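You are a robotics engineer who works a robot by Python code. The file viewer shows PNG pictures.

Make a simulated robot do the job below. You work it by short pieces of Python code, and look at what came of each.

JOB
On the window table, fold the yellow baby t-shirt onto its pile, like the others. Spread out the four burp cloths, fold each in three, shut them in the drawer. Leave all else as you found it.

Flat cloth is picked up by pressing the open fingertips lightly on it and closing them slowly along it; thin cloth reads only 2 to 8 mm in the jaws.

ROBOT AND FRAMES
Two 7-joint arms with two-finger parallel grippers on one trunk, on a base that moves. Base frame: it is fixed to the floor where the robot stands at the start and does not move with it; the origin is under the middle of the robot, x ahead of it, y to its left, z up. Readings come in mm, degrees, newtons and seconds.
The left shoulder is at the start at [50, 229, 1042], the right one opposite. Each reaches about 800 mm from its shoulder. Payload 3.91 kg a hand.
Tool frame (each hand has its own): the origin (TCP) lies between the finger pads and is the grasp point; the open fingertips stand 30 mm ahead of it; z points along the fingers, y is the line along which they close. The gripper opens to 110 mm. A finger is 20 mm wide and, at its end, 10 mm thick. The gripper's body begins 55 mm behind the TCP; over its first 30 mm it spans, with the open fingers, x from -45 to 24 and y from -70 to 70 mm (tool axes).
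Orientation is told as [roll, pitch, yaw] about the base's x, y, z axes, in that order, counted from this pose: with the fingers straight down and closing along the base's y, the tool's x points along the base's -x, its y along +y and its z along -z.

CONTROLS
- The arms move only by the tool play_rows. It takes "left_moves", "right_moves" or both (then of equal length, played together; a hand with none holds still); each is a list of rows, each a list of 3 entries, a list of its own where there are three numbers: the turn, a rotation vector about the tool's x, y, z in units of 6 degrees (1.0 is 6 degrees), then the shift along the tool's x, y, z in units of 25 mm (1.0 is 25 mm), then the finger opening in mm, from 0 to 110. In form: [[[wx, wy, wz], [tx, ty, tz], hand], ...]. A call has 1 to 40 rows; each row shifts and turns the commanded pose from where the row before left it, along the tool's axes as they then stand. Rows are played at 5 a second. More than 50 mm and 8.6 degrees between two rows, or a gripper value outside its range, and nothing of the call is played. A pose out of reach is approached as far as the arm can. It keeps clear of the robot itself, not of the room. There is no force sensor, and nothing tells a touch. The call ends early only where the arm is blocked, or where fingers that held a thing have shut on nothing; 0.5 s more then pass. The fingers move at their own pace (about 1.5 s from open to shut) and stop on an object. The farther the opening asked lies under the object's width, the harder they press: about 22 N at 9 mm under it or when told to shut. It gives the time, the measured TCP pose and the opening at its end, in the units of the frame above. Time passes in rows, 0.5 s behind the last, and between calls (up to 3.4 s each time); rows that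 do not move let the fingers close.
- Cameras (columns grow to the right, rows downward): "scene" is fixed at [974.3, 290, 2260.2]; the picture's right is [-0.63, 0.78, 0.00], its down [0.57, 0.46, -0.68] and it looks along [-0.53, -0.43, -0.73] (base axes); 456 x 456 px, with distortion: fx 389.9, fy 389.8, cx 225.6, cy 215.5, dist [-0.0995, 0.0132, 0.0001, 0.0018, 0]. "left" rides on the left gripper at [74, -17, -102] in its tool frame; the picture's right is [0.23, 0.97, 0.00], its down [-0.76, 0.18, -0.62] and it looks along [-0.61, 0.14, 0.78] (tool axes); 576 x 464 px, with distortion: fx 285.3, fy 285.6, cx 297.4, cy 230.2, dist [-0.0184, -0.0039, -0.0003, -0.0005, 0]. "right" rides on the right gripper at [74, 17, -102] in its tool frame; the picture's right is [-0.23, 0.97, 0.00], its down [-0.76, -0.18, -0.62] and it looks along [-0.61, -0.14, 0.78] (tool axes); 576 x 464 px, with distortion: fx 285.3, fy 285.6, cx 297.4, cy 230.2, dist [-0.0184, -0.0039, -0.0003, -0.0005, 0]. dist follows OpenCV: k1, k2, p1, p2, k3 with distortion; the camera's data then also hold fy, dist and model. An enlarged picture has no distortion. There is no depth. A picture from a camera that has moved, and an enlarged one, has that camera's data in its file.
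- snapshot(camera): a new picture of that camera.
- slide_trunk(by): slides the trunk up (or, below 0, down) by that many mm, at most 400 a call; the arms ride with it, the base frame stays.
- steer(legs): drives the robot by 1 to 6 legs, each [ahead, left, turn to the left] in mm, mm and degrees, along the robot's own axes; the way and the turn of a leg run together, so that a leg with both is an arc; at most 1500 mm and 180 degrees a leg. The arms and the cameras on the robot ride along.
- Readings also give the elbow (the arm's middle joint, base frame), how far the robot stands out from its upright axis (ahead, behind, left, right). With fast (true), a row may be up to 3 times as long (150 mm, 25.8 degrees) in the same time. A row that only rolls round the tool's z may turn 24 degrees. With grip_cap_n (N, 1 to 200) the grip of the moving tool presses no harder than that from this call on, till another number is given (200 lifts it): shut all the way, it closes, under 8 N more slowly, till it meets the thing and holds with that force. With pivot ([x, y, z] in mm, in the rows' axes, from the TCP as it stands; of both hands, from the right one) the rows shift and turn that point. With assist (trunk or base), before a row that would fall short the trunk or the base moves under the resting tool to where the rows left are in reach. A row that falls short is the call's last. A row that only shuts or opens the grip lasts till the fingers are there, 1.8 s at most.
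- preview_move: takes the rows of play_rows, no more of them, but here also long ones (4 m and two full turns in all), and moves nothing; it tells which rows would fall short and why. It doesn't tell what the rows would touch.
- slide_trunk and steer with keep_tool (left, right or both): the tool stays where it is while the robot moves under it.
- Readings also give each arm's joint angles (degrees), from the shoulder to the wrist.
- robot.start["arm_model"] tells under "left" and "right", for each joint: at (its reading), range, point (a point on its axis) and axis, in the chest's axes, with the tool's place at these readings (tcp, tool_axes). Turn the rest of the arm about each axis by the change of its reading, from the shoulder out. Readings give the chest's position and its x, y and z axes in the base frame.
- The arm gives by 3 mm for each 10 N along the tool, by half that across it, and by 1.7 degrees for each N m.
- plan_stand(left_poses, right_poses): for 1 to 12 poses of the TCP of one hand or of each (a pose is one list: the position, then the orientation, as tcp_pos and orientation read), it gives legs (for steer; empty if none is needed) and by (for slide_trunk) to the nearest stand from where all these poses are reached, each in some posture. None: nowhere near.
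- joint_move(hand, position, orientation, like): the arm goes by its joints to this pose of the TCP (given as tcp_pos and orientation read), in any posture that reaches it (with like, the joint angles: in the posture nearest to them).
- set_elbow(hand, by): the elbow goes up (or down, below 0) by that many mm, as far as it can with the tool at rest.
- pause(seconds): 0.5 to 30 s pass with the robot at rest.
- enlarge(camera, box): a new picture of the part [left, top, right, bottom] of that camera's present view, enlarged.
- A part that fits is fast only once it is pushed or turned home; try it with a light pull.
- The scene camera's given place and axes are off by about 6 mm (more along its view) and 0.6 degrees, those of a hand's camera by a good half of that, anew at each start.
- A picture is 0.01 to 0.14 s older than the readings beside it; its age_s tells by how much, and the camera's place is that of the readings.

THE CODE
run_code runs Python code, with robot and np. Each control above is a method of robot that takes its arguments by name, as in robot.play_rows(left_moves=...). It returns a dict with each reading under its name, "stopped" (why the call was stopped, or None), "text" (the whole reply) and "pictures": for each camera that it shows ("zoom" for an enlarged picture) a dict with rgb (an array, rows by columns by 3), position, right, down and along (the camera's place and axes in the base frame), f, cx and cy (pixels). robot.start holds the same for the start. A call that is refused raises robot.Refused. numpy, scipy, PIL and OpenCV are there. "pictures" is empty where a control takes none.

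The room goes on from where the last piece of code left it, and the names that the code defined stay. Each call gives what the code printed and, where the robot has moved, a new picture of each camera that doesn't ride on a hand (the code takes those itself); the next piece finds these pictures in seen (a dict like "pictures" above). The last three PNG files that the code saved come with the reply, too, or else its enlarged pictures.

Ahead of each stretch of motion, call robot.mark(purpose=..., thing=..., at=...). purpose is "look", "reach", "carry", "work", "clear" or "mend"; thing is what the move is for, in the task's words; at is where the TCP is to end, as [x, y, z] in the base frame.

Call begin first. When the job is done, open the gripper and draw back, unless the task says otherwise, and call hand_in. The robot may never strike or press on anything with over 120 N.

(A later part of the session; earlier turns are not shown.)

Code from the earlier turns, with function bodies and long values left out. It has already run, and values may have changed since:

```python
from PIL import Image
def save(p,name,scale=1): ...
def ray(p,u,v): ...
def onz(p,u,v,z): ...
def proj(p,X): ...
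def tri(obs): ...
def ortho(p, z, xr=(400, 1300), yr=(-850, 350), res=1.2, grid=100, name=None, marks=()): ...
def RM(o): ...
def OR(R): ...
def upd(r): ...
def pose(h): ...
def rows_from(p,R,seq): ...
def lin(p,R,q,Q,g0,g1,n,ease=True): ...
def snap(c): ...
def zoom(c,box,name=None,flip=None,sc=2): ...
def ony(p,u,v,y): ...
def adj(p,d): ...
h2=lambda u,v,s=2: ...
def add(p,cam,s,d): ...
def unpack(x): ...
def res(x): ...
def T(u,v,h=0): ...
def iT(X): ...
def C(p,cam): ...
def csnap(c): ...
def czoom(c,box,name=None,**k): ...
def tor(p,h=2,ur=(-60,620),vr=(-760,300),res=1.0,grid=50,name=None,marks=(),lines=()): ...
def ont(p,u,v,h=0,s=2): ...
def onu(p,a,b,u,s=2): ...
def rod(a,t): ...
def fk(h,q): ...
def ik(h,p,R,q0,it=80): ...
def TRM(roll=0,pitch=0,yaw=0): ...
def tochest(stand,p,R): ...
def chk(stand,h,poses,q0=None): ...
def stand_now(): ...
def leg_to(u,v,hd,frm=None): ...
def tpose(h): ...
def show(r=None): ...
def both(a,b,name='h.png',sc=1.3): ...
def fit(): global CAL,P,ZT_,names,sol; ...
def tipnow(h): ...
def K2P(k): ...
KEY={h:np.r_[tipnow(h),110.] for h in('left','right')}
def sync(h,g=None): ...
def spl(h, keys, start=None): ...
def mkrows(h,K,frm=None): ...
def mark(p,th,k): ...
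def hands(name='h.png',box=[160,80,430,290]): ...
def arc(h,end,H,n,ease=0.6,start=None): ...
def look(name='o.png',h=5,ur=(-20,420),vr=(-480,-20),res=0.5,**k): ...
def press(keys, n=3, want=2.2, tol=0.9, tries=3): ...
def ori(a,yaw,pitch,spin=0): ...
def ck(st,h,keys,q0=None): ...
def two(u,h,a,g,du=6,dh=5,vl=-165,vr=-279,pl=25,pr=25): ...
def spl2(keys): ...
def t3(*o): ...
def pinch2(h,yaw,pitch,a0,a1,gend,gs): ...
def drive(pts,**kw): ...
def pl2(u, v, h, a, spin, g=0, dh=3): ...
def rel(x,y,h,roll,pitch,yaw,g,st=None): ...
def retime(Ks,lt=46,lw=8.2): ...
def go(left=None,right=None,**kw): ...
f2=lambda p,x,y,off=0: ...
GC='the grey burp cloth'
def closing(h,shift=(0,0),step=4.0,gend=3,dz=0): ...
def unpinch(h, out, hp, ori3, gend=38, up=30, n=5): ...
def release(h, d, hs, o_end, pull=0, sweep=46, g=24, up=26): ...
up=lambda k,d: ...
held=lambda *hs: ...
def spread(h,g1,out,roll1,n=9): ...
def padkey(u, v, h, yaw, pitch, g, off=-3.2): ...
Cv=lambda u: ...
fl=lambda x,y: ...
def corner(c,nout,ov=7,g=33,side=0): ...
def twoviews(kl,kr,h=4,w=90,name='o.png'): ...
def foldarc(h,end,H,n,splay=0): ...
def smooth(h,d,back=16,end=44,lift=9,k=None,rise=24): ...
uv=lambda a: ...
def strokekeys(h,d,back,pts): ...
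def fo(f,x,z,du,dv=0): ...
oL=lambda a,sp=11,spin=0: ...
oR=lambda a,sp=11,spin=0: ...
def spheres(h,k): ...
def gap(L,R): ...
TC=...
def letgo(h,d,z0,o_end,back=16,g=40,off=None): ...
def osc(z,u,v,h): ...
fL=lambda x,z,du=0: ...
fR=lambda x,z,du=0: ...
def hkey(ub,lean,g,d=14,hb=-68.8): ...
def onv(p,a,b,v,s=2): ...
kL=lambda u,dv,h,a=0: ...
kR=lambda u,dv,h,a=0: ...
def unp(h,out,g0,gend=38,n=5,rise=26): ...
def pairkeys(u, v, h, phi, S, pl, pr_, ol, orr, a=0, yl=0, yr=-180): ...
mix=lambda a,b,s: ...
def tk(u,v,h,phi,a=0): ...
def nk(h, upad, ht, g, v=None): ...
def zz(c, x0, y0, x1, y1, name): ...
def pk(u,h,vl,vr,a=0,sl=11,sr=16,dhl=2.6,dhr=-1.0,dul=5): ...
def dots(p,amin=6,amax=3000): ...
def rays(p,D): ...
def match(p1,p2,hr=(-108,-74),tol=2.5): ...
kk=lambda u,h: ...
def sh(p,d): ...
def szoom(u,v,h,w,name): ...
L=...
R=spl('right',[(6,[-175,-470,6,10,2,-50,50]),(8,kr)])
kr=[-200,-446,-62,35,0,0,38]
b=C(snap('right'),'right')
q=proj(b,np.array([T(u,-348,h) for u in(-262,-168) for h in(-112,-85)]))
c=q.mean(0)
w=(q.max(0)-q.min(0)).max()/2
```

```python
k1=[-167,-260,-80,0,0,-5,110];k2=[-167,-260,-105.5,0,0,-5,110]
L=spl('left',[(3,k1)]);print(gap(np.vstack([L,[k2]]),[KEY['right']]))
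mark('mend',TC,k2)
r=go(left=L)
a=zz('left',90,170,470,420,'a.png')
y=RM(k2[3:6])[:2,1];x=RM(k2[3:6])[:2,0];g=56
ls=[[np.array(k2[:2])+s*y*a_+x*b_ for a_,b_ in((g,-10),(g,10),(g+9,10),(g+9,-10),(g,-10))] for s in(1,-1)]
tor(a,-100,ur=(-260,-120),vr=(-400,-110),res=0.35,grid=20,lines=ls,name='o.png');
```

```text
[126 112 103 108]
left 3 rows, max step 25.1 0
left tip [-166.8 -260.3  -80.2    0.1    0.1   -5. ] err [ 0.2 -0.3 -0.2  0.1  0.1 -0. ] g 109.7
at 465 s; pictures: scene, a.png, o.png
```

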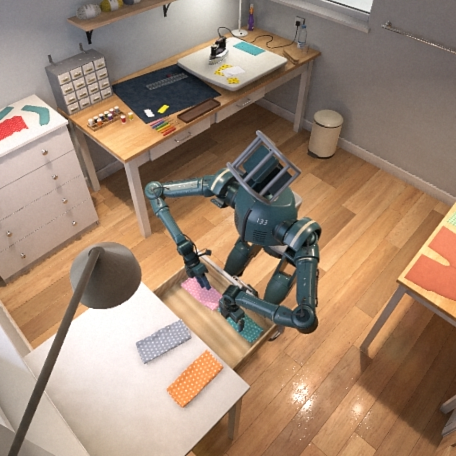

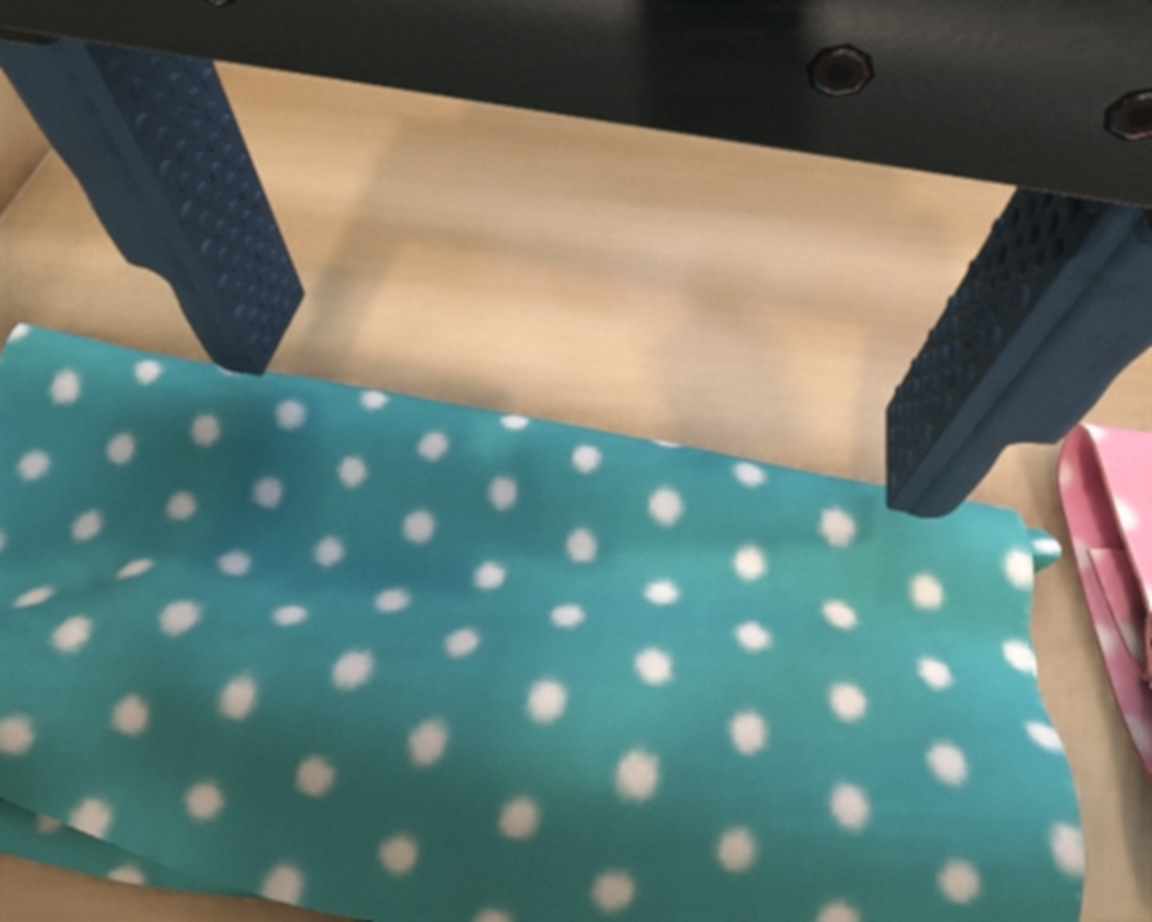

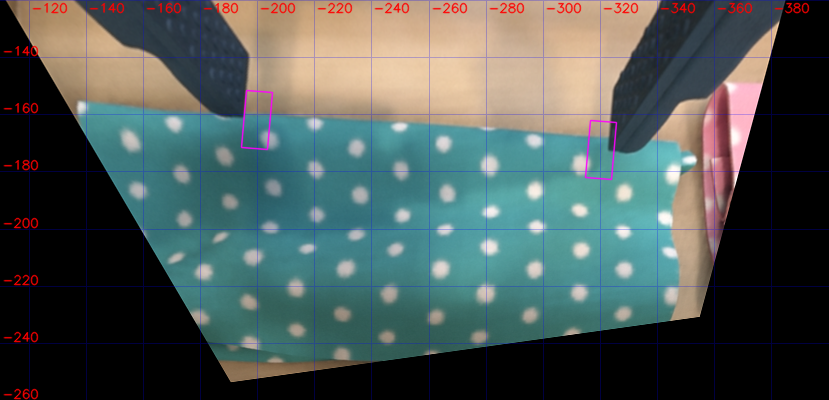

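```python
k2=[-170,-260,-105.0,0,0,-4.5,110]
r=press(dict(left=k2),n=3,want=2.2)
k3=KEY['left'].copy();k3[0]+=50;k3[5]=-1
mark('mend',TC,k3)
r=go(left=spl('left',[(4,k3)]))
b=C(snap('right'),'right')
def endview(b,c,u0,u1,v,name='a.png'):
    q=proj(b,np.array([T(u,v,h) for u in(u0,u1) for h in(-112,-85)]));m=q.mean(0);w=(q.max(0)-q.min(0)).max()/2
    return czoom(c,[m[0]-w*1.24,max(0,m[1]-w),m[0]+w*1.24,max(0,m[1]-w)+2*w],name)
zr=endview(b,'right',-235,-105,-348)
z=look('o.png',-103,ur=(-300,-40),vr=(-600,-80),res=0.5)
```

```text
left tip [-170.  -260.9 -104.1   -0.1    0.    -4.5] err [-0.  -0.9  0.9 -0.1  0.  -0. ] g 109.7
left tip [-169.9 -261.1 -104.6   -0.3    0.    -4.6] err [ 0.1 -1.1  1.7 -0.3  0.  -0.1] g 109.4
left 4 rows, max step 14.8 0
left tip [-120.  -262.  -104.2   -0.4    0.    -0.9] err [-0.  -2.   2.1 -0.4  0.   0.1] g 109.7
at 467 s; pictures: scene, a.png, o.png
```

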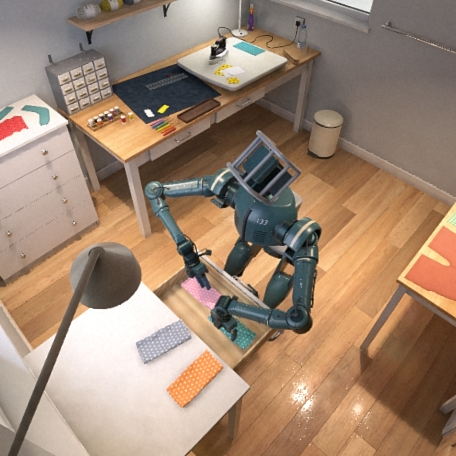

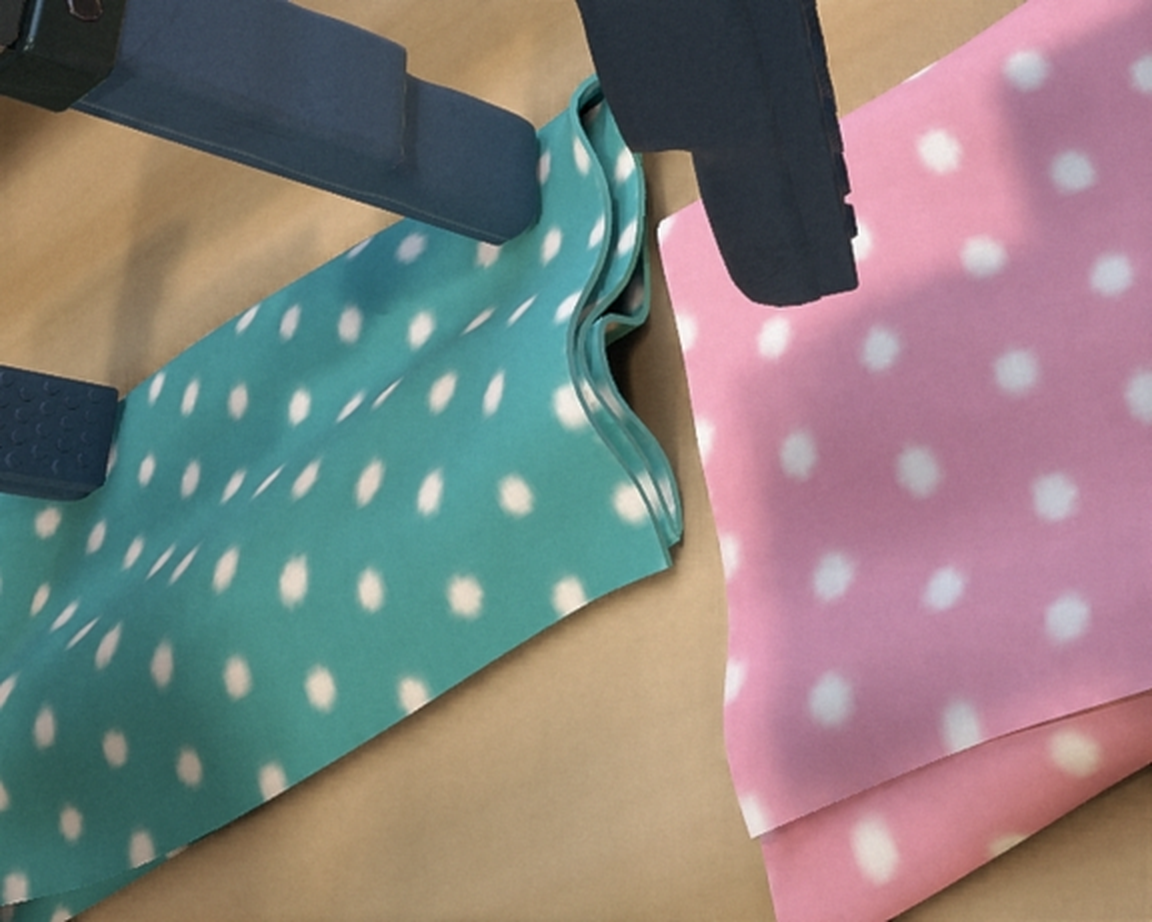

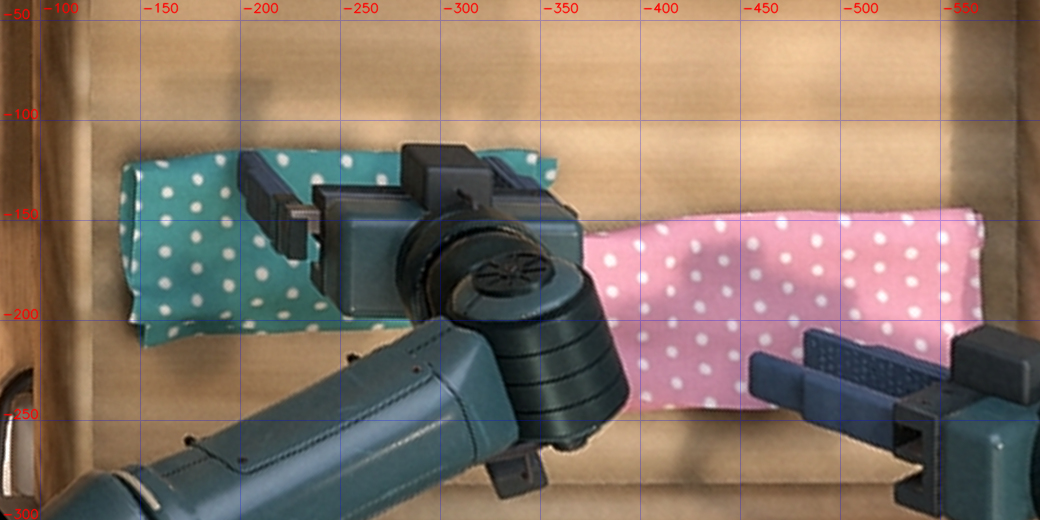

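```python
a=C(snap('left'),'left')
im=[tor(p,h,ur=(-240,-90),vr=(-400,-110),res=0.35,grid=20) for p,h in((b,-108),(a,-103))]
Image.fromarray(np.vstack(im)).save('o.png')
pts=[(597,80),(580,110),(607,230),(575,330),(575,385),(620,460),(668,565)]
print('top',[onv(zr,1151-x,921-y,-343).round(1) for x,y in pts])
pts=[(640,250),(645,318),(600,325),(615,390),(660,460),(682,540)]
print('bot',[onv(zr,1151-x,921-y,-343).round(1) for x,y in pts])
```

```text
top [array([-110.9, -343. , -110.6]), array([-118.8, -343. , -106.3]), array([-140.3, -343. , -110.7]), array([-159.7, -343. , -103. ]), array([-168.6, -343. , -102.5]), array([-178.6, -343. , -110.5]), array([-192.9, -343. , -118.7])]
bot [array([-141.8, -343. , -117.8]), array([-154. , -343. , -117.8]), array([-157.6, -343. , -108.1]), array([-167.8, -343. , -110.4]), array([-177.2, -343. , -118.7]), array([-188.9, -343. , -122. ])]
at 467 s; pictures: o.png
```

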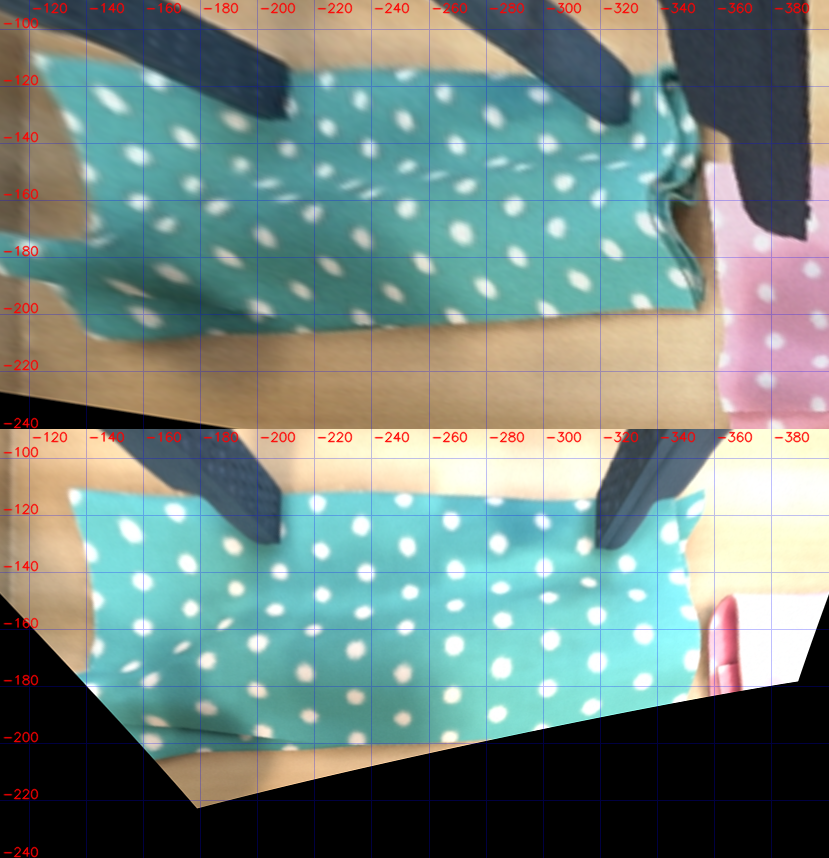

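```python
k=KEY['left'].copy();k3=k.copy();k3[0]=-50;k3[4]=-5;k3[5]=0;k3[2]+=0.8
k4=up(k3,5);k5=[-75,-262,-40,0,-3,6,100]
L=np.vstack([spl('left',[(4,k3)]),spl('left',[(1,k4),(3,k5)],start=k3)])
R=spl('right',[(8,[-140,-470,20,6,0,-4,38])]);print(gap(L,R))
mark('mend',TC,k3)
r=go(left=L,right=R)
z=look('o.png',-103,ur=(-300,20),vr=(-600,-80),res=0.5)
a=C(snap('left'),'left');b=C(snap('right'),'right');both(a,b,'h.png',1.5)
```

```text
[126 130 131 127 117 106  97  87]
left 8 rows, max step 29.9 3.0
right 8 rows, max step 16.5 4.5
left tip [ -75.4 -262.8  -39.1    0.    -2.9    6. ] err [-0.4 -0.8  0.9  0.   0.1 -0. ] g 99.6
right tip [-139.4 -469.7   20.7    6.     0.    -3.9] err [0.6 0.3 0.7 0.  0.  0.1] g 37.7
at 469 s; pictures: scene, o.png, h.png
```

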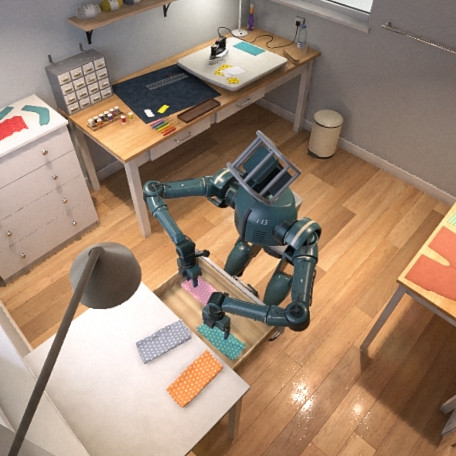

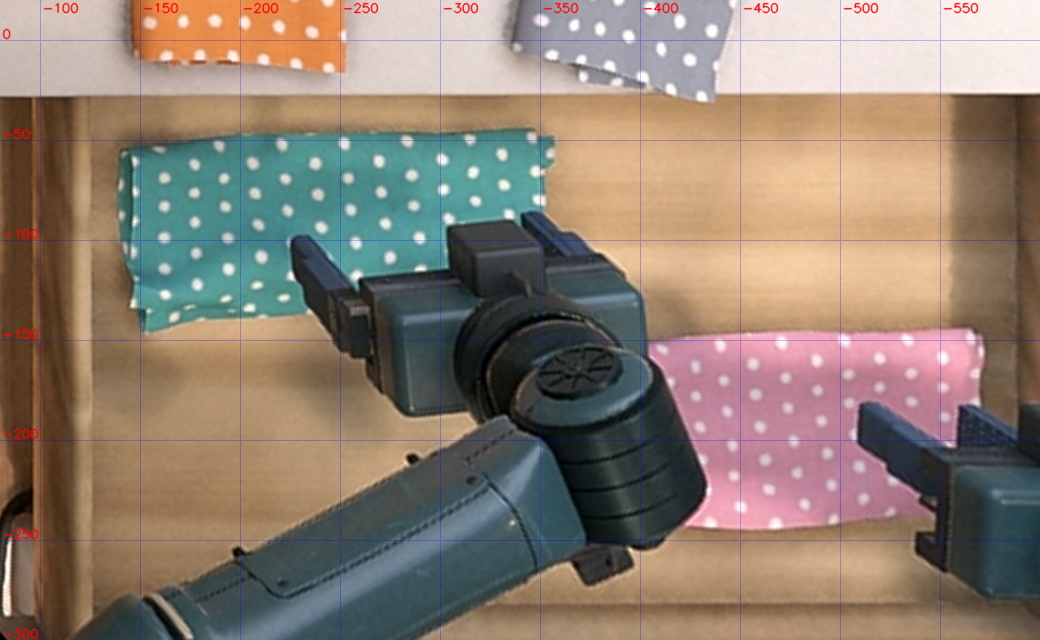

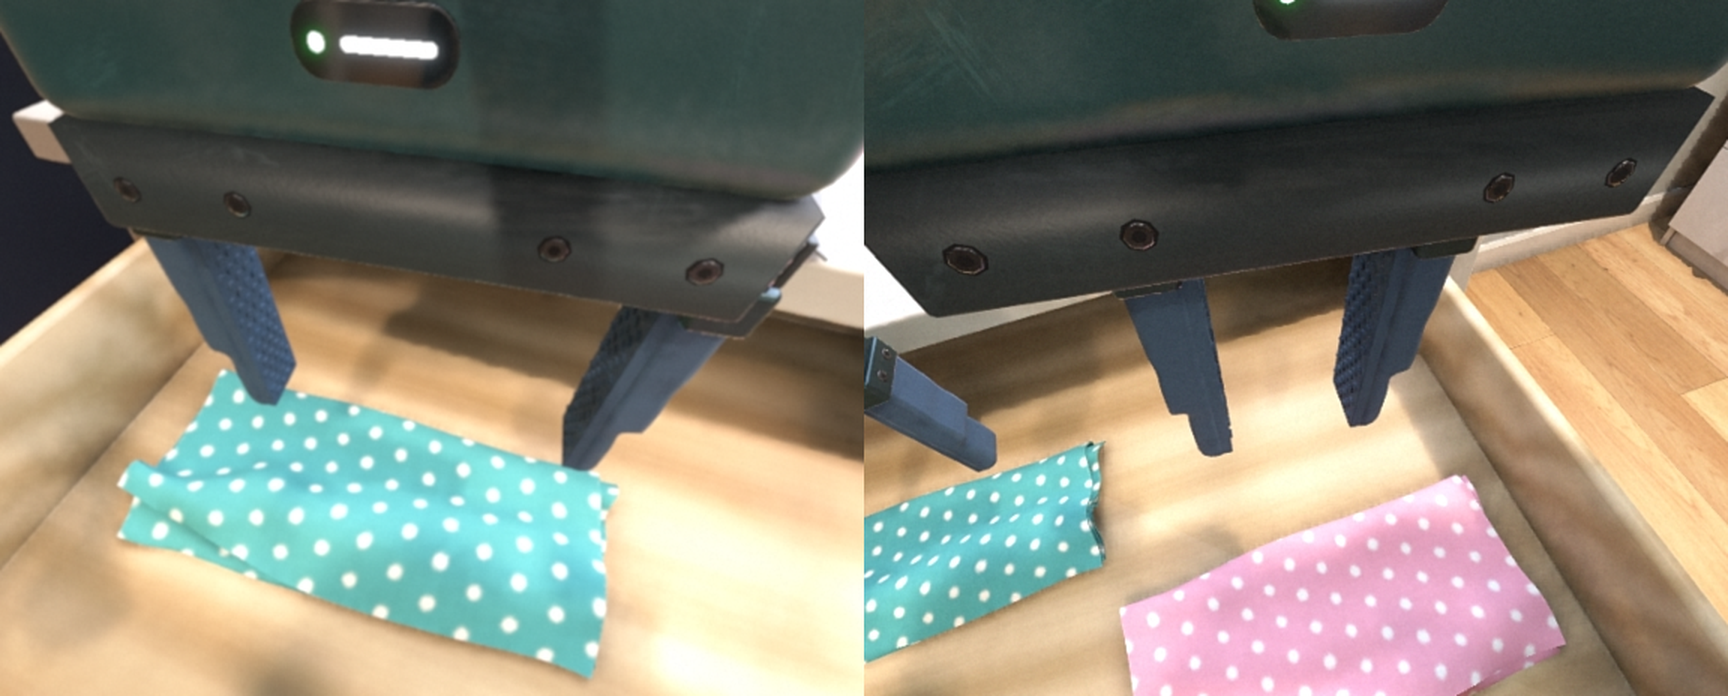

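```python
zr=endview(b,'right',-150,-30,-348)
im=[tor(p,h,ur=(-170,-20),vr=(-400,-110),res=0.35,grid=20) for p,h in((a,-103),)]
Image.fromarray(np.vstack(im)).save('b.png')
z=look('o.png',5,ur=(-30,270),vr=(-480,-80),res=0.4,grid=20)
```

```text
at 469 s; pictures: a.png, b.png, o.png
```

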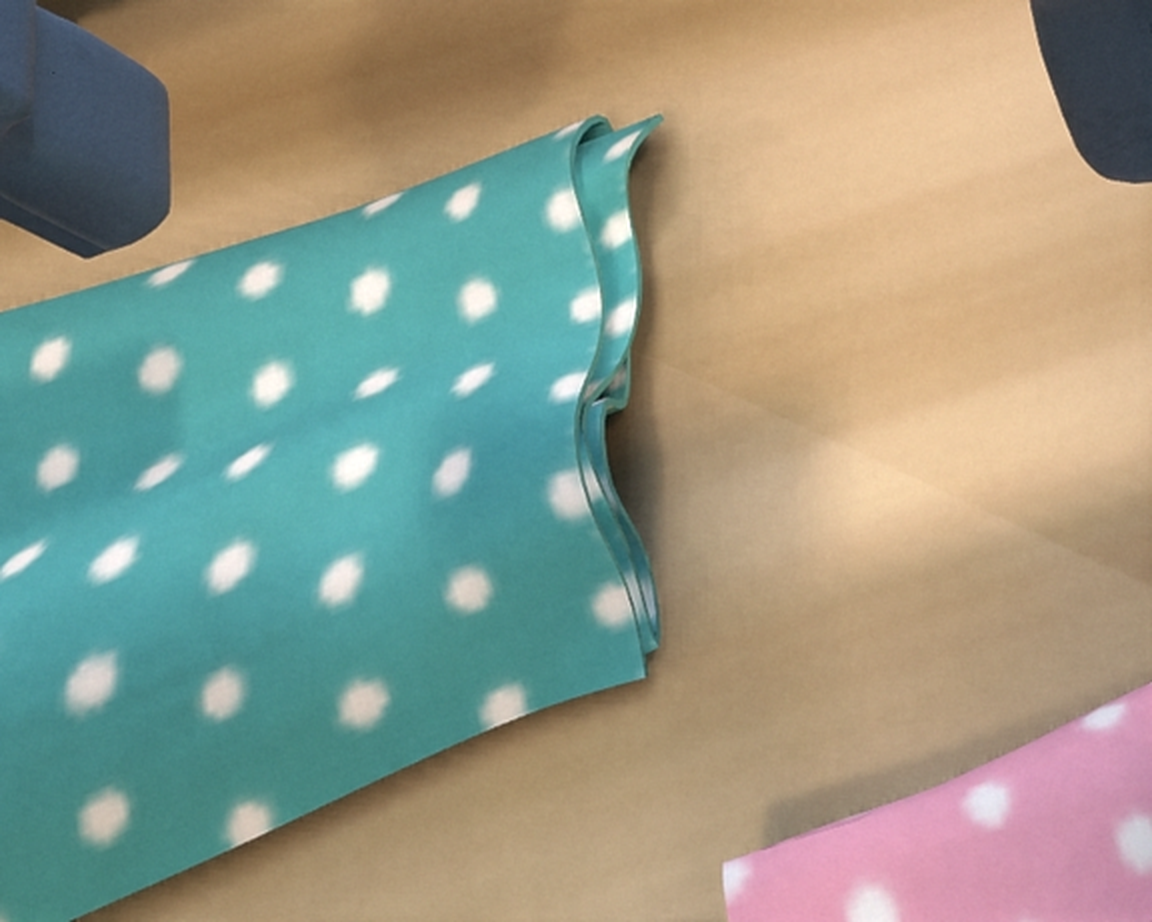

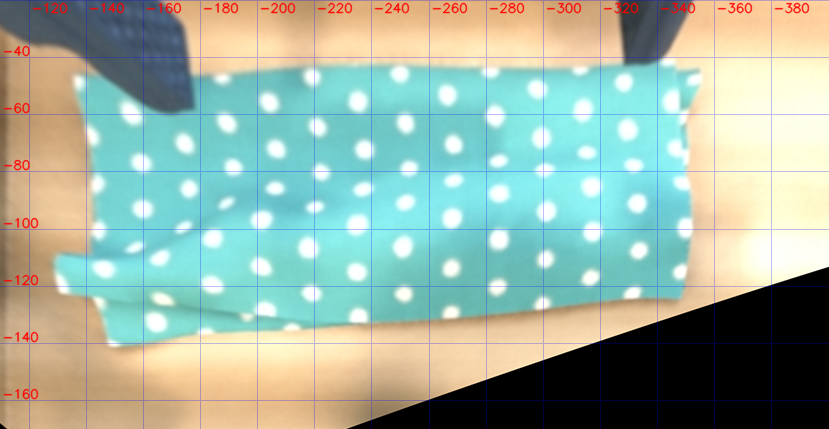

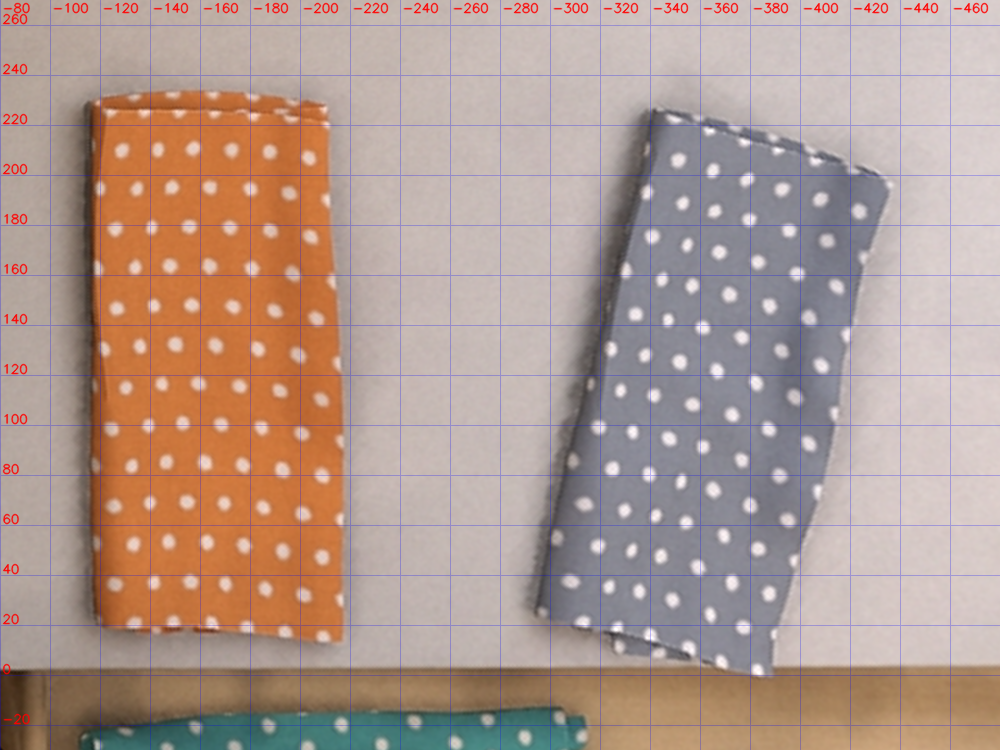

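```python
st=np.array([-452,-285,0,1042.])
def gk(u,v,h,phi,a=0,S=167,p0=(22,-4),p1=(9,8),phi0=166):
    s=np.clip((phi0-phi)/(phi0-90),0,1)
    return pairkeys(u,v,h,phi,S,mix(p0[0],p1[0],s),mix(p0[1],p1[1],s),mix((6,2,2.8),(5,2,2.4),s),mix((0,0,-2.6),(0.5,0,-1.5),s),a)
kl,kr=gk(105,-384,5,166);print(np.round([kl,kr],1))
seq=[gk(105,-384,35,166),gk(105,-384,5,166),gk(70,-410,85,140),gk(0,-450,85,110),gk(-38,-468,-40,90,-8),gk(-95,-468,-104,90)]
ck(st,'left',[[-75,-263,-39,0,-3,6,100],[-60,-260,40,0,5,60,60],[-10,-320,50,0,16,130,38]]+[s[0] for s in seq])
ck(st,'right',[KEY['right'],[30,-470,60,0,-2,-10,38]]+[s[1] for s in seq])
print([int(gap([s[0]],[s[1]])[0]) for s in seq])
```

```text
[[  30.  -361.8    7.8    0.    22.   166.     0. ]
 [ 186.  -404.2    2.4    0.    -4.   -14.     0. ]]
   left [ -75. -263.  -39.    0.   -3.    6.] err 0 [  83   20  -98  109 -102   83  -84] wrist [365.  21. -80.] elb [345. 318. -37.]
   left [ -60. -260.   40.    0.    5.   60.] err 0 [ 87  24 -87 106 -89  89 -38] wrist [402.  42.  -2.] elb [341. 336. -14.]
   left [ -10. -320.   50.    0.   16.  130.] err 0 [  87   18  -86  102 -102   80   34] wrist [403.  11.   1.] elb [350. 307. -17.]
   left [  30. -362.   38.    0.   22.  166.] err 0 [  86    6  -89   92 -115   84   73] wrist [402. -57. -19.] elb [360. 241. -21.]
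   left [  30. -362.    8.    0.   22.  166.] err 0 [  83    6  -91   91 -118   81   73] wrist [402. -57. -49.] elb [358. 240. -36.]
   left [  12. -354.   88.    0.   18.  140.] err 0 [  90   11  -84   94 -101   83   43] wrist [413. -27.  37.] elb [358. 267.   4.]
   left [ -23. -370.   88.    0.   12.  110.] err 0 [ 90   8 -83  92 -93  85  14] wrist [412. -40.  42.] elb [360. 253.   4.]
   left [ -33. -382.  -38.   -8.    9.   89.] err 0 [  81    5  -95   91 -107   75   -2] wrist [389. -63. -83.] elb [357. 234. -49.]
   left [ -90. -382. -102.    0.    9.   90.] err 0 [  74    4  -99   92 -107   72    1] wrist [ 362.  -63. -145.] elb [347. 232. -91.]
   right [-140. -470.   20.    6.    0.   -4.] err 0 [ 103   60 -109  137  -90   74 -101] wrist [ 310. -208.  -22.] elb [ 217. -489.   32.]
   right [  30. -470.   60.    0.   -2.  -10.] err 0 [ 105   41 -106   99  -82   81 -114] wrist [ 474. -184.   19.] elb [ 290. -418.   57.]
   right [ 186. -404.   32.    0.   -4.  -14.] err 0 [  94    9 -104   42  -80   81 -134] wrist [ 623. -116.   -9.] elb [ 359. -257.   18.]
   right [ 186. -404.    2.    0.   -4.  -14.] err 0 [  91    8 -105   41  -81   79 -134] wrist [ 623. -116.  -39.] elb [ 360. -255.    2.]
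   right [ 134. -464.   83.    0.    0.  -40.] err 0 [ 102   25 -104   63  -76   87 -103] wrist [ 586. -179.   42.] elb [ 334. -342.   55.]
   right [  29. -528.   83.    0.    5.  -70.] err 0 [ 107   50 -107   95  -75   84  -67] wrist [ 487. -261.   42.] elb [ 257. -453.   59.]
   right [ -38. -552.  -42.    8.    8.  -89.] err 0 [  97   66 -116  117  -98   61  -39] wrist [ 384. -297.  -86.] elb [ 190. -506.    9.]
   right [ -94. -552. -106.    0.    8.  -90.] err 0 [  90   66 -120  118 -100   57  -37] wrist [ 357. -297. -148.] elb [ 191. -506.  -10.]
[-3, -3, -7, -9, -9, -9]
at 469 s; pictures: none, as the robot has not moved
```

```python
kl,kr=gk(105,-384,5,166);kl[6]=kr[6]=38
mark('reach',GC,kr)
r=drive([(-452,-285,0)],keep_tool='both');print(r.get('stopped'))
L=spl('left',[(3,[-72,-262,22,0,1,28,80]),(7,[-50,-285,48,0,10,86,50]),(10,up(kl,30))])
R=spl('right',[(6,[0,-480,58,2,-2,-9,38]),(8,[180,-412,46,0,-4,-14,38]),(6,up(kr,30))])
print(gap(L,R))
```

```text
left [ -75.7 -265.7   -9.6] [ 0.3 -3.1  5.7] g 99.6 j [  84   20  -99  108 -102   82  -84] el [-108.   29.  226.]
right [-139.2 -475.8   50.1] [ 6.1 -0.1 -4. ] g 37.7 j [ 102   60 -108  136  -90   74 -102] el [-237. -775.  291.]
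stand [-455.  -286.3   -0.2 1041.4] t 475.4
None
[82 76 73 76 69 62 54 45 39 37 37 36 32 24 15  9  3  0 -2 -3]
at 475 s; pictures: scene
```

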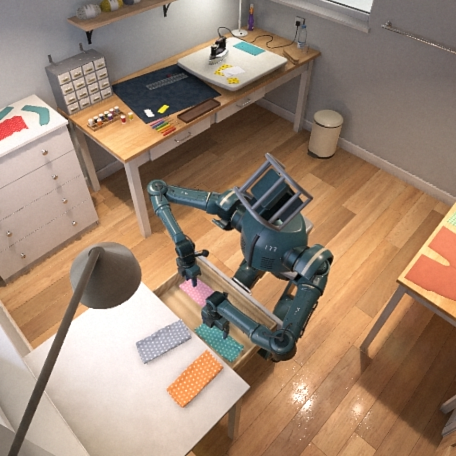

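```python
r=go(left=L[:4],right=R[:4])
b=C(snap('right'),'right')
def ptview(b,c,pts,name='a.png',m_=1.1):
    q=proj(b,np.array([T(*p) for p in pts]));m=(q.max(0)+q.min(0))/2;w=max((q.max(0)-q.min(0))/[1.24,1])/2*m_
    x0=min(max(0,m[0]-w*1.24),575-2.48*w);y0=min(max(0,m[1]-w),463-2*w)
    return czoom(c,[x0,y0,x0+w*2.48,y0+2*w],name)
zr=ptview(b,'right',[(-5,-400,0),(-5,-320,0),(60,-410,10),(60,-320,10)])
```

```text
left 5 rows, max step 19.9 7.0
right 5 rows, max step 26.8 1.3
left tip [ -69.8 -262.5   29.     0.2    2.3   36.2] err [ 0.8  0.2  0.5  0.2 -0.   0.2] g 76.1
right tip [ -56.2 -478.2   48.     3.4   -1.1   -6.9] err [ 0.1 -0.1 -0.3  0.   0.2  0.1] g 37.7
at 477 s; pictures: scene, a.png
```

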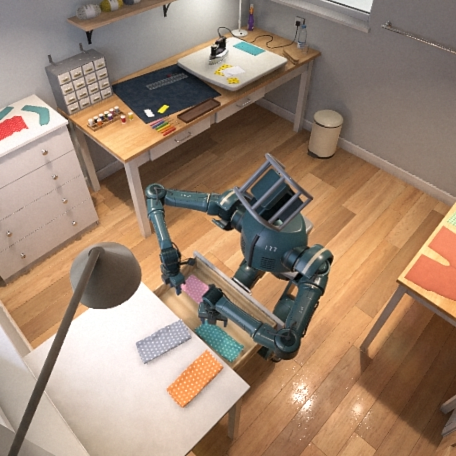

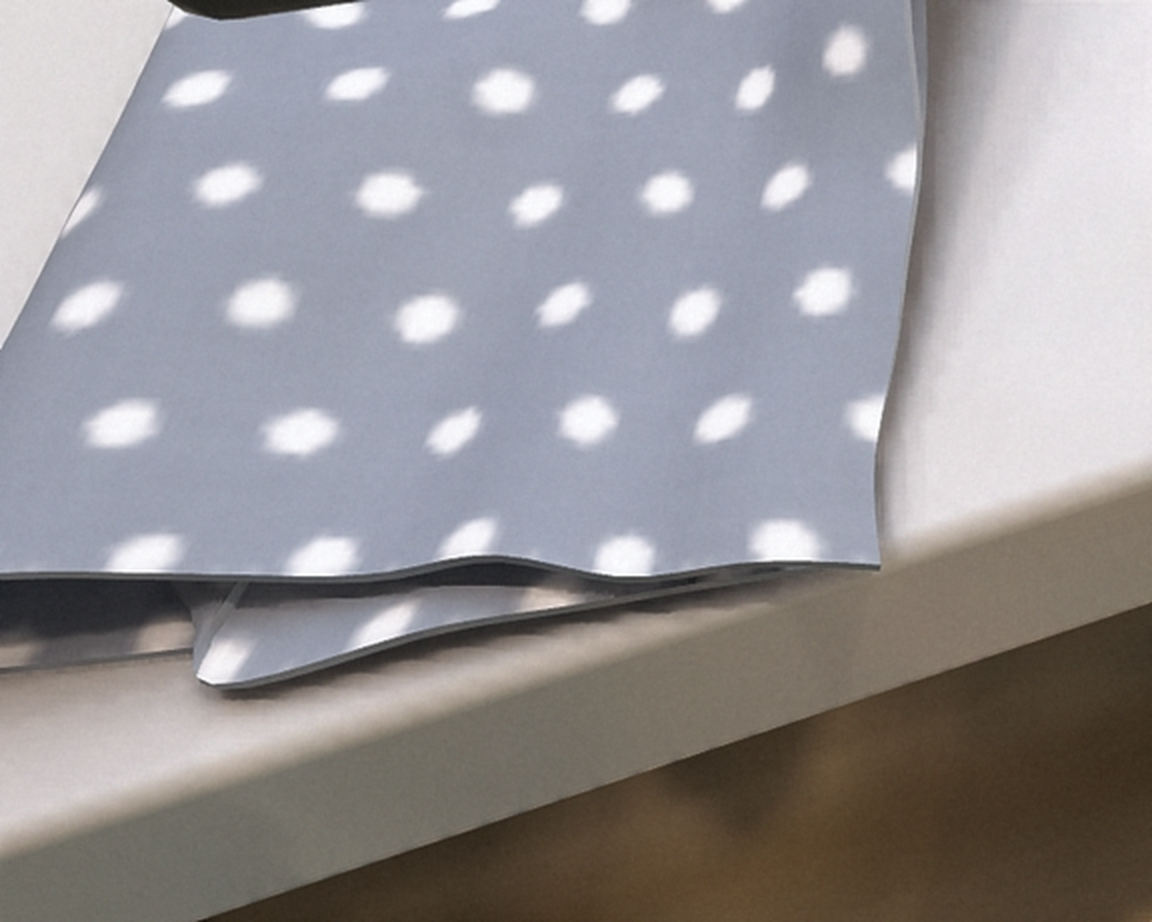

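```python
z1=ptview(b,'right',[(5,-340,0),(5,-295,0),(30,-340,10),(30,-295,10)],'a.png')
z2=ptview(b,'right',[(-3,-395,0),(-3,-350,0),(25,-395,10),(25,-350,10)],'b.png')
a=C(snap('left'),'left');Image.fromarray(a['rgb'][::-1,::-1]).resize((1152,928),Image.LANCZOS).save('c.png')
```

```text
at 477 s; pictures: a.png, b.png, c.png
```

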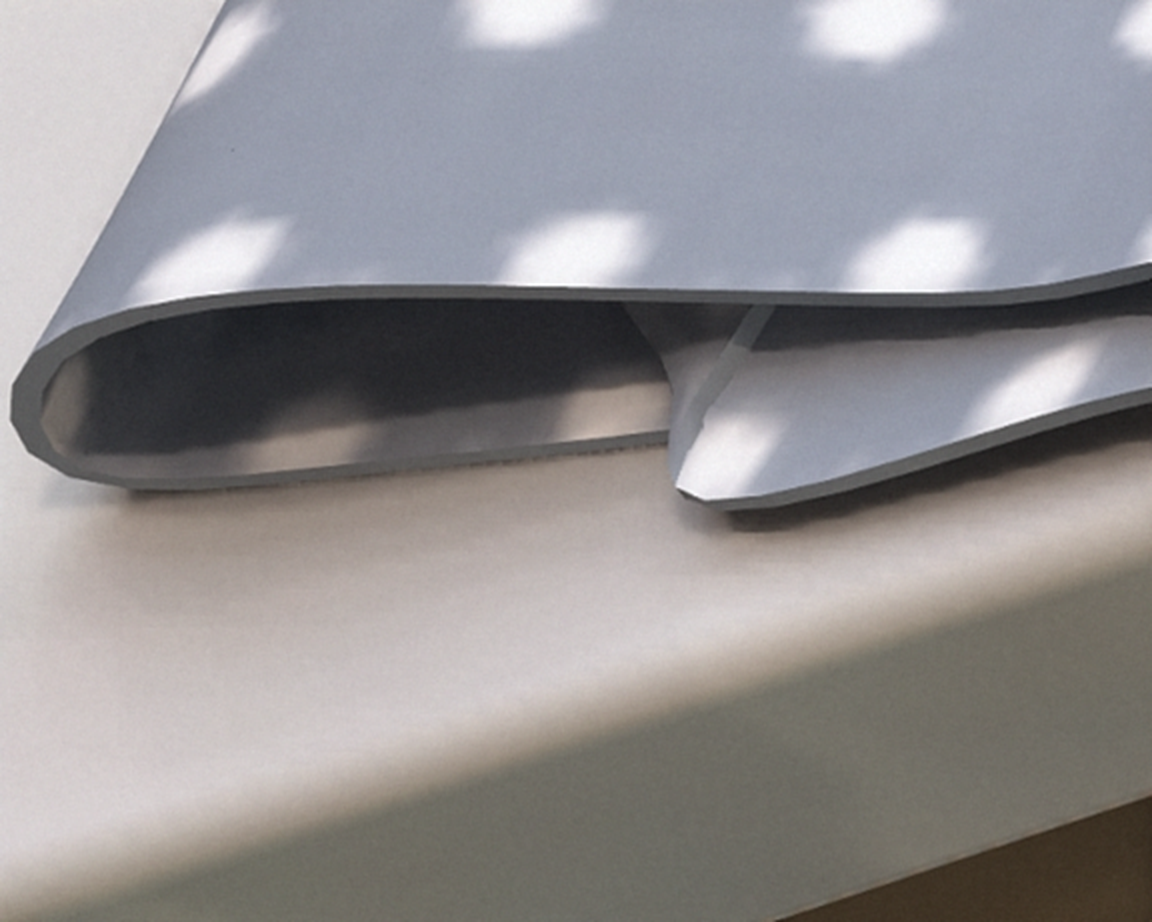

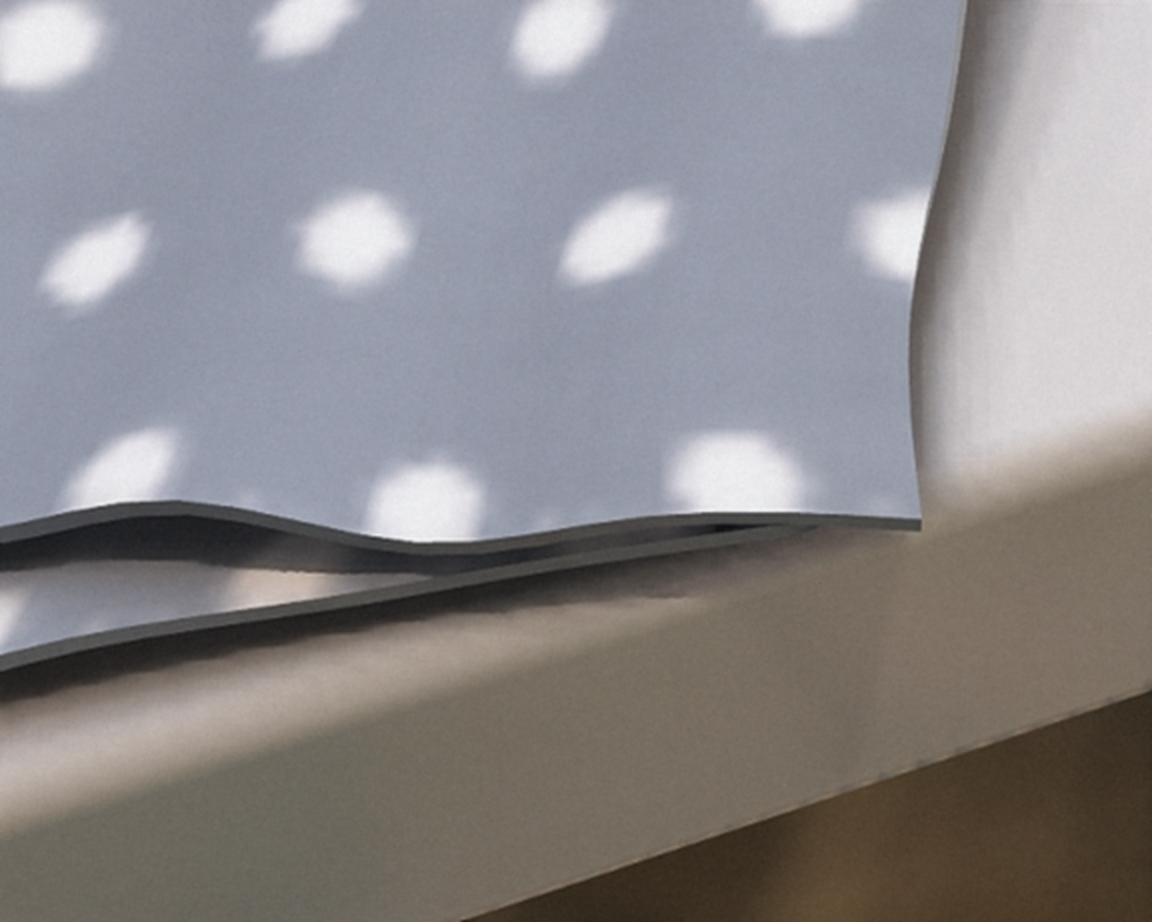

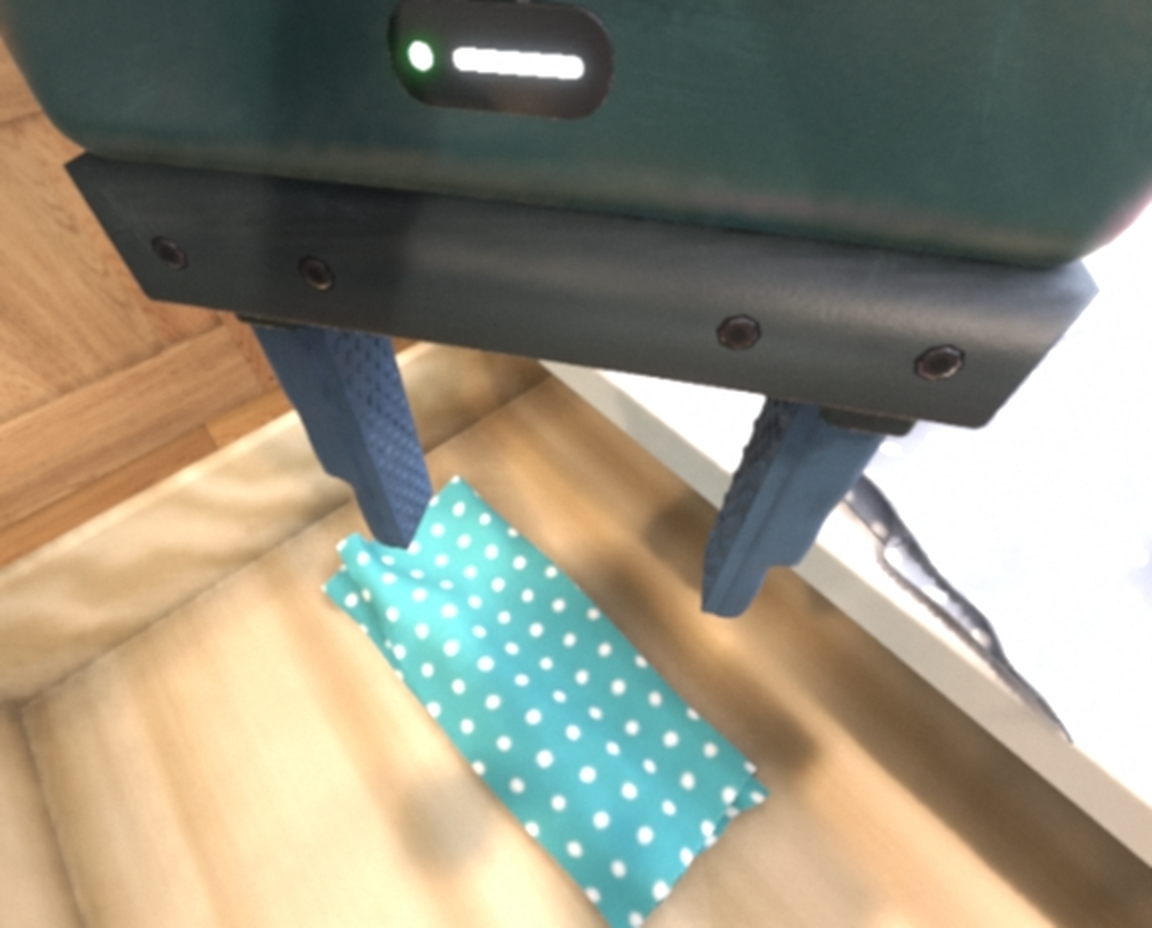

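```python
kl,kr=gk(109,-384,5,166,S=163,p0=(23,-4));kl[6]=kr[6]=38;print(np.round([kl,kr],1))
L=spl('left',[(6,[-50,-285,48,0,10,86,50]),(10,up(kl,28))])
R=spl('right',[(2,[0,-478,58,2,-2,-9,38]),(8,[180,-412,46,0,-4,-14,38]),(6,up(kr,28))])
print(gap(L,R))
mark('reach',GC,kr)
r=go(left=L,right=R)
twoviews(kl,kr,h=6,w=60)
a=zz('left',130,190,430,430,'a.png');b=zz('right',130,190,430,430,'b.png')
```

```text
[[  35.9 -362.3    7.8    0.    23.   166.    38. ]
 [ 188.1 -403.7    2.4    0.    -4.   -14.    38. ]]
[73 66 56 47 40 38 37 35 31 23 14  7  2 -1 -3 -4]
left 19 rows, max step 12.6 7.9
right 19 rows, max step 33.2 1.4
left tip [  36.5 -362.    35.8   -0.1   22.8  165.9] err [ 0.6  0.2  0.  -0.1 -0.2 -0.1] g 39.1
right tip [ 187.8 -404.    30.    -0.2   -3.8  -14.1] err [-0.3 -0.3 -0.4 -0.2  0.2 -0.1] g 37.7
at 481 s; pictures: scene, o.png, a.png, b.png
```

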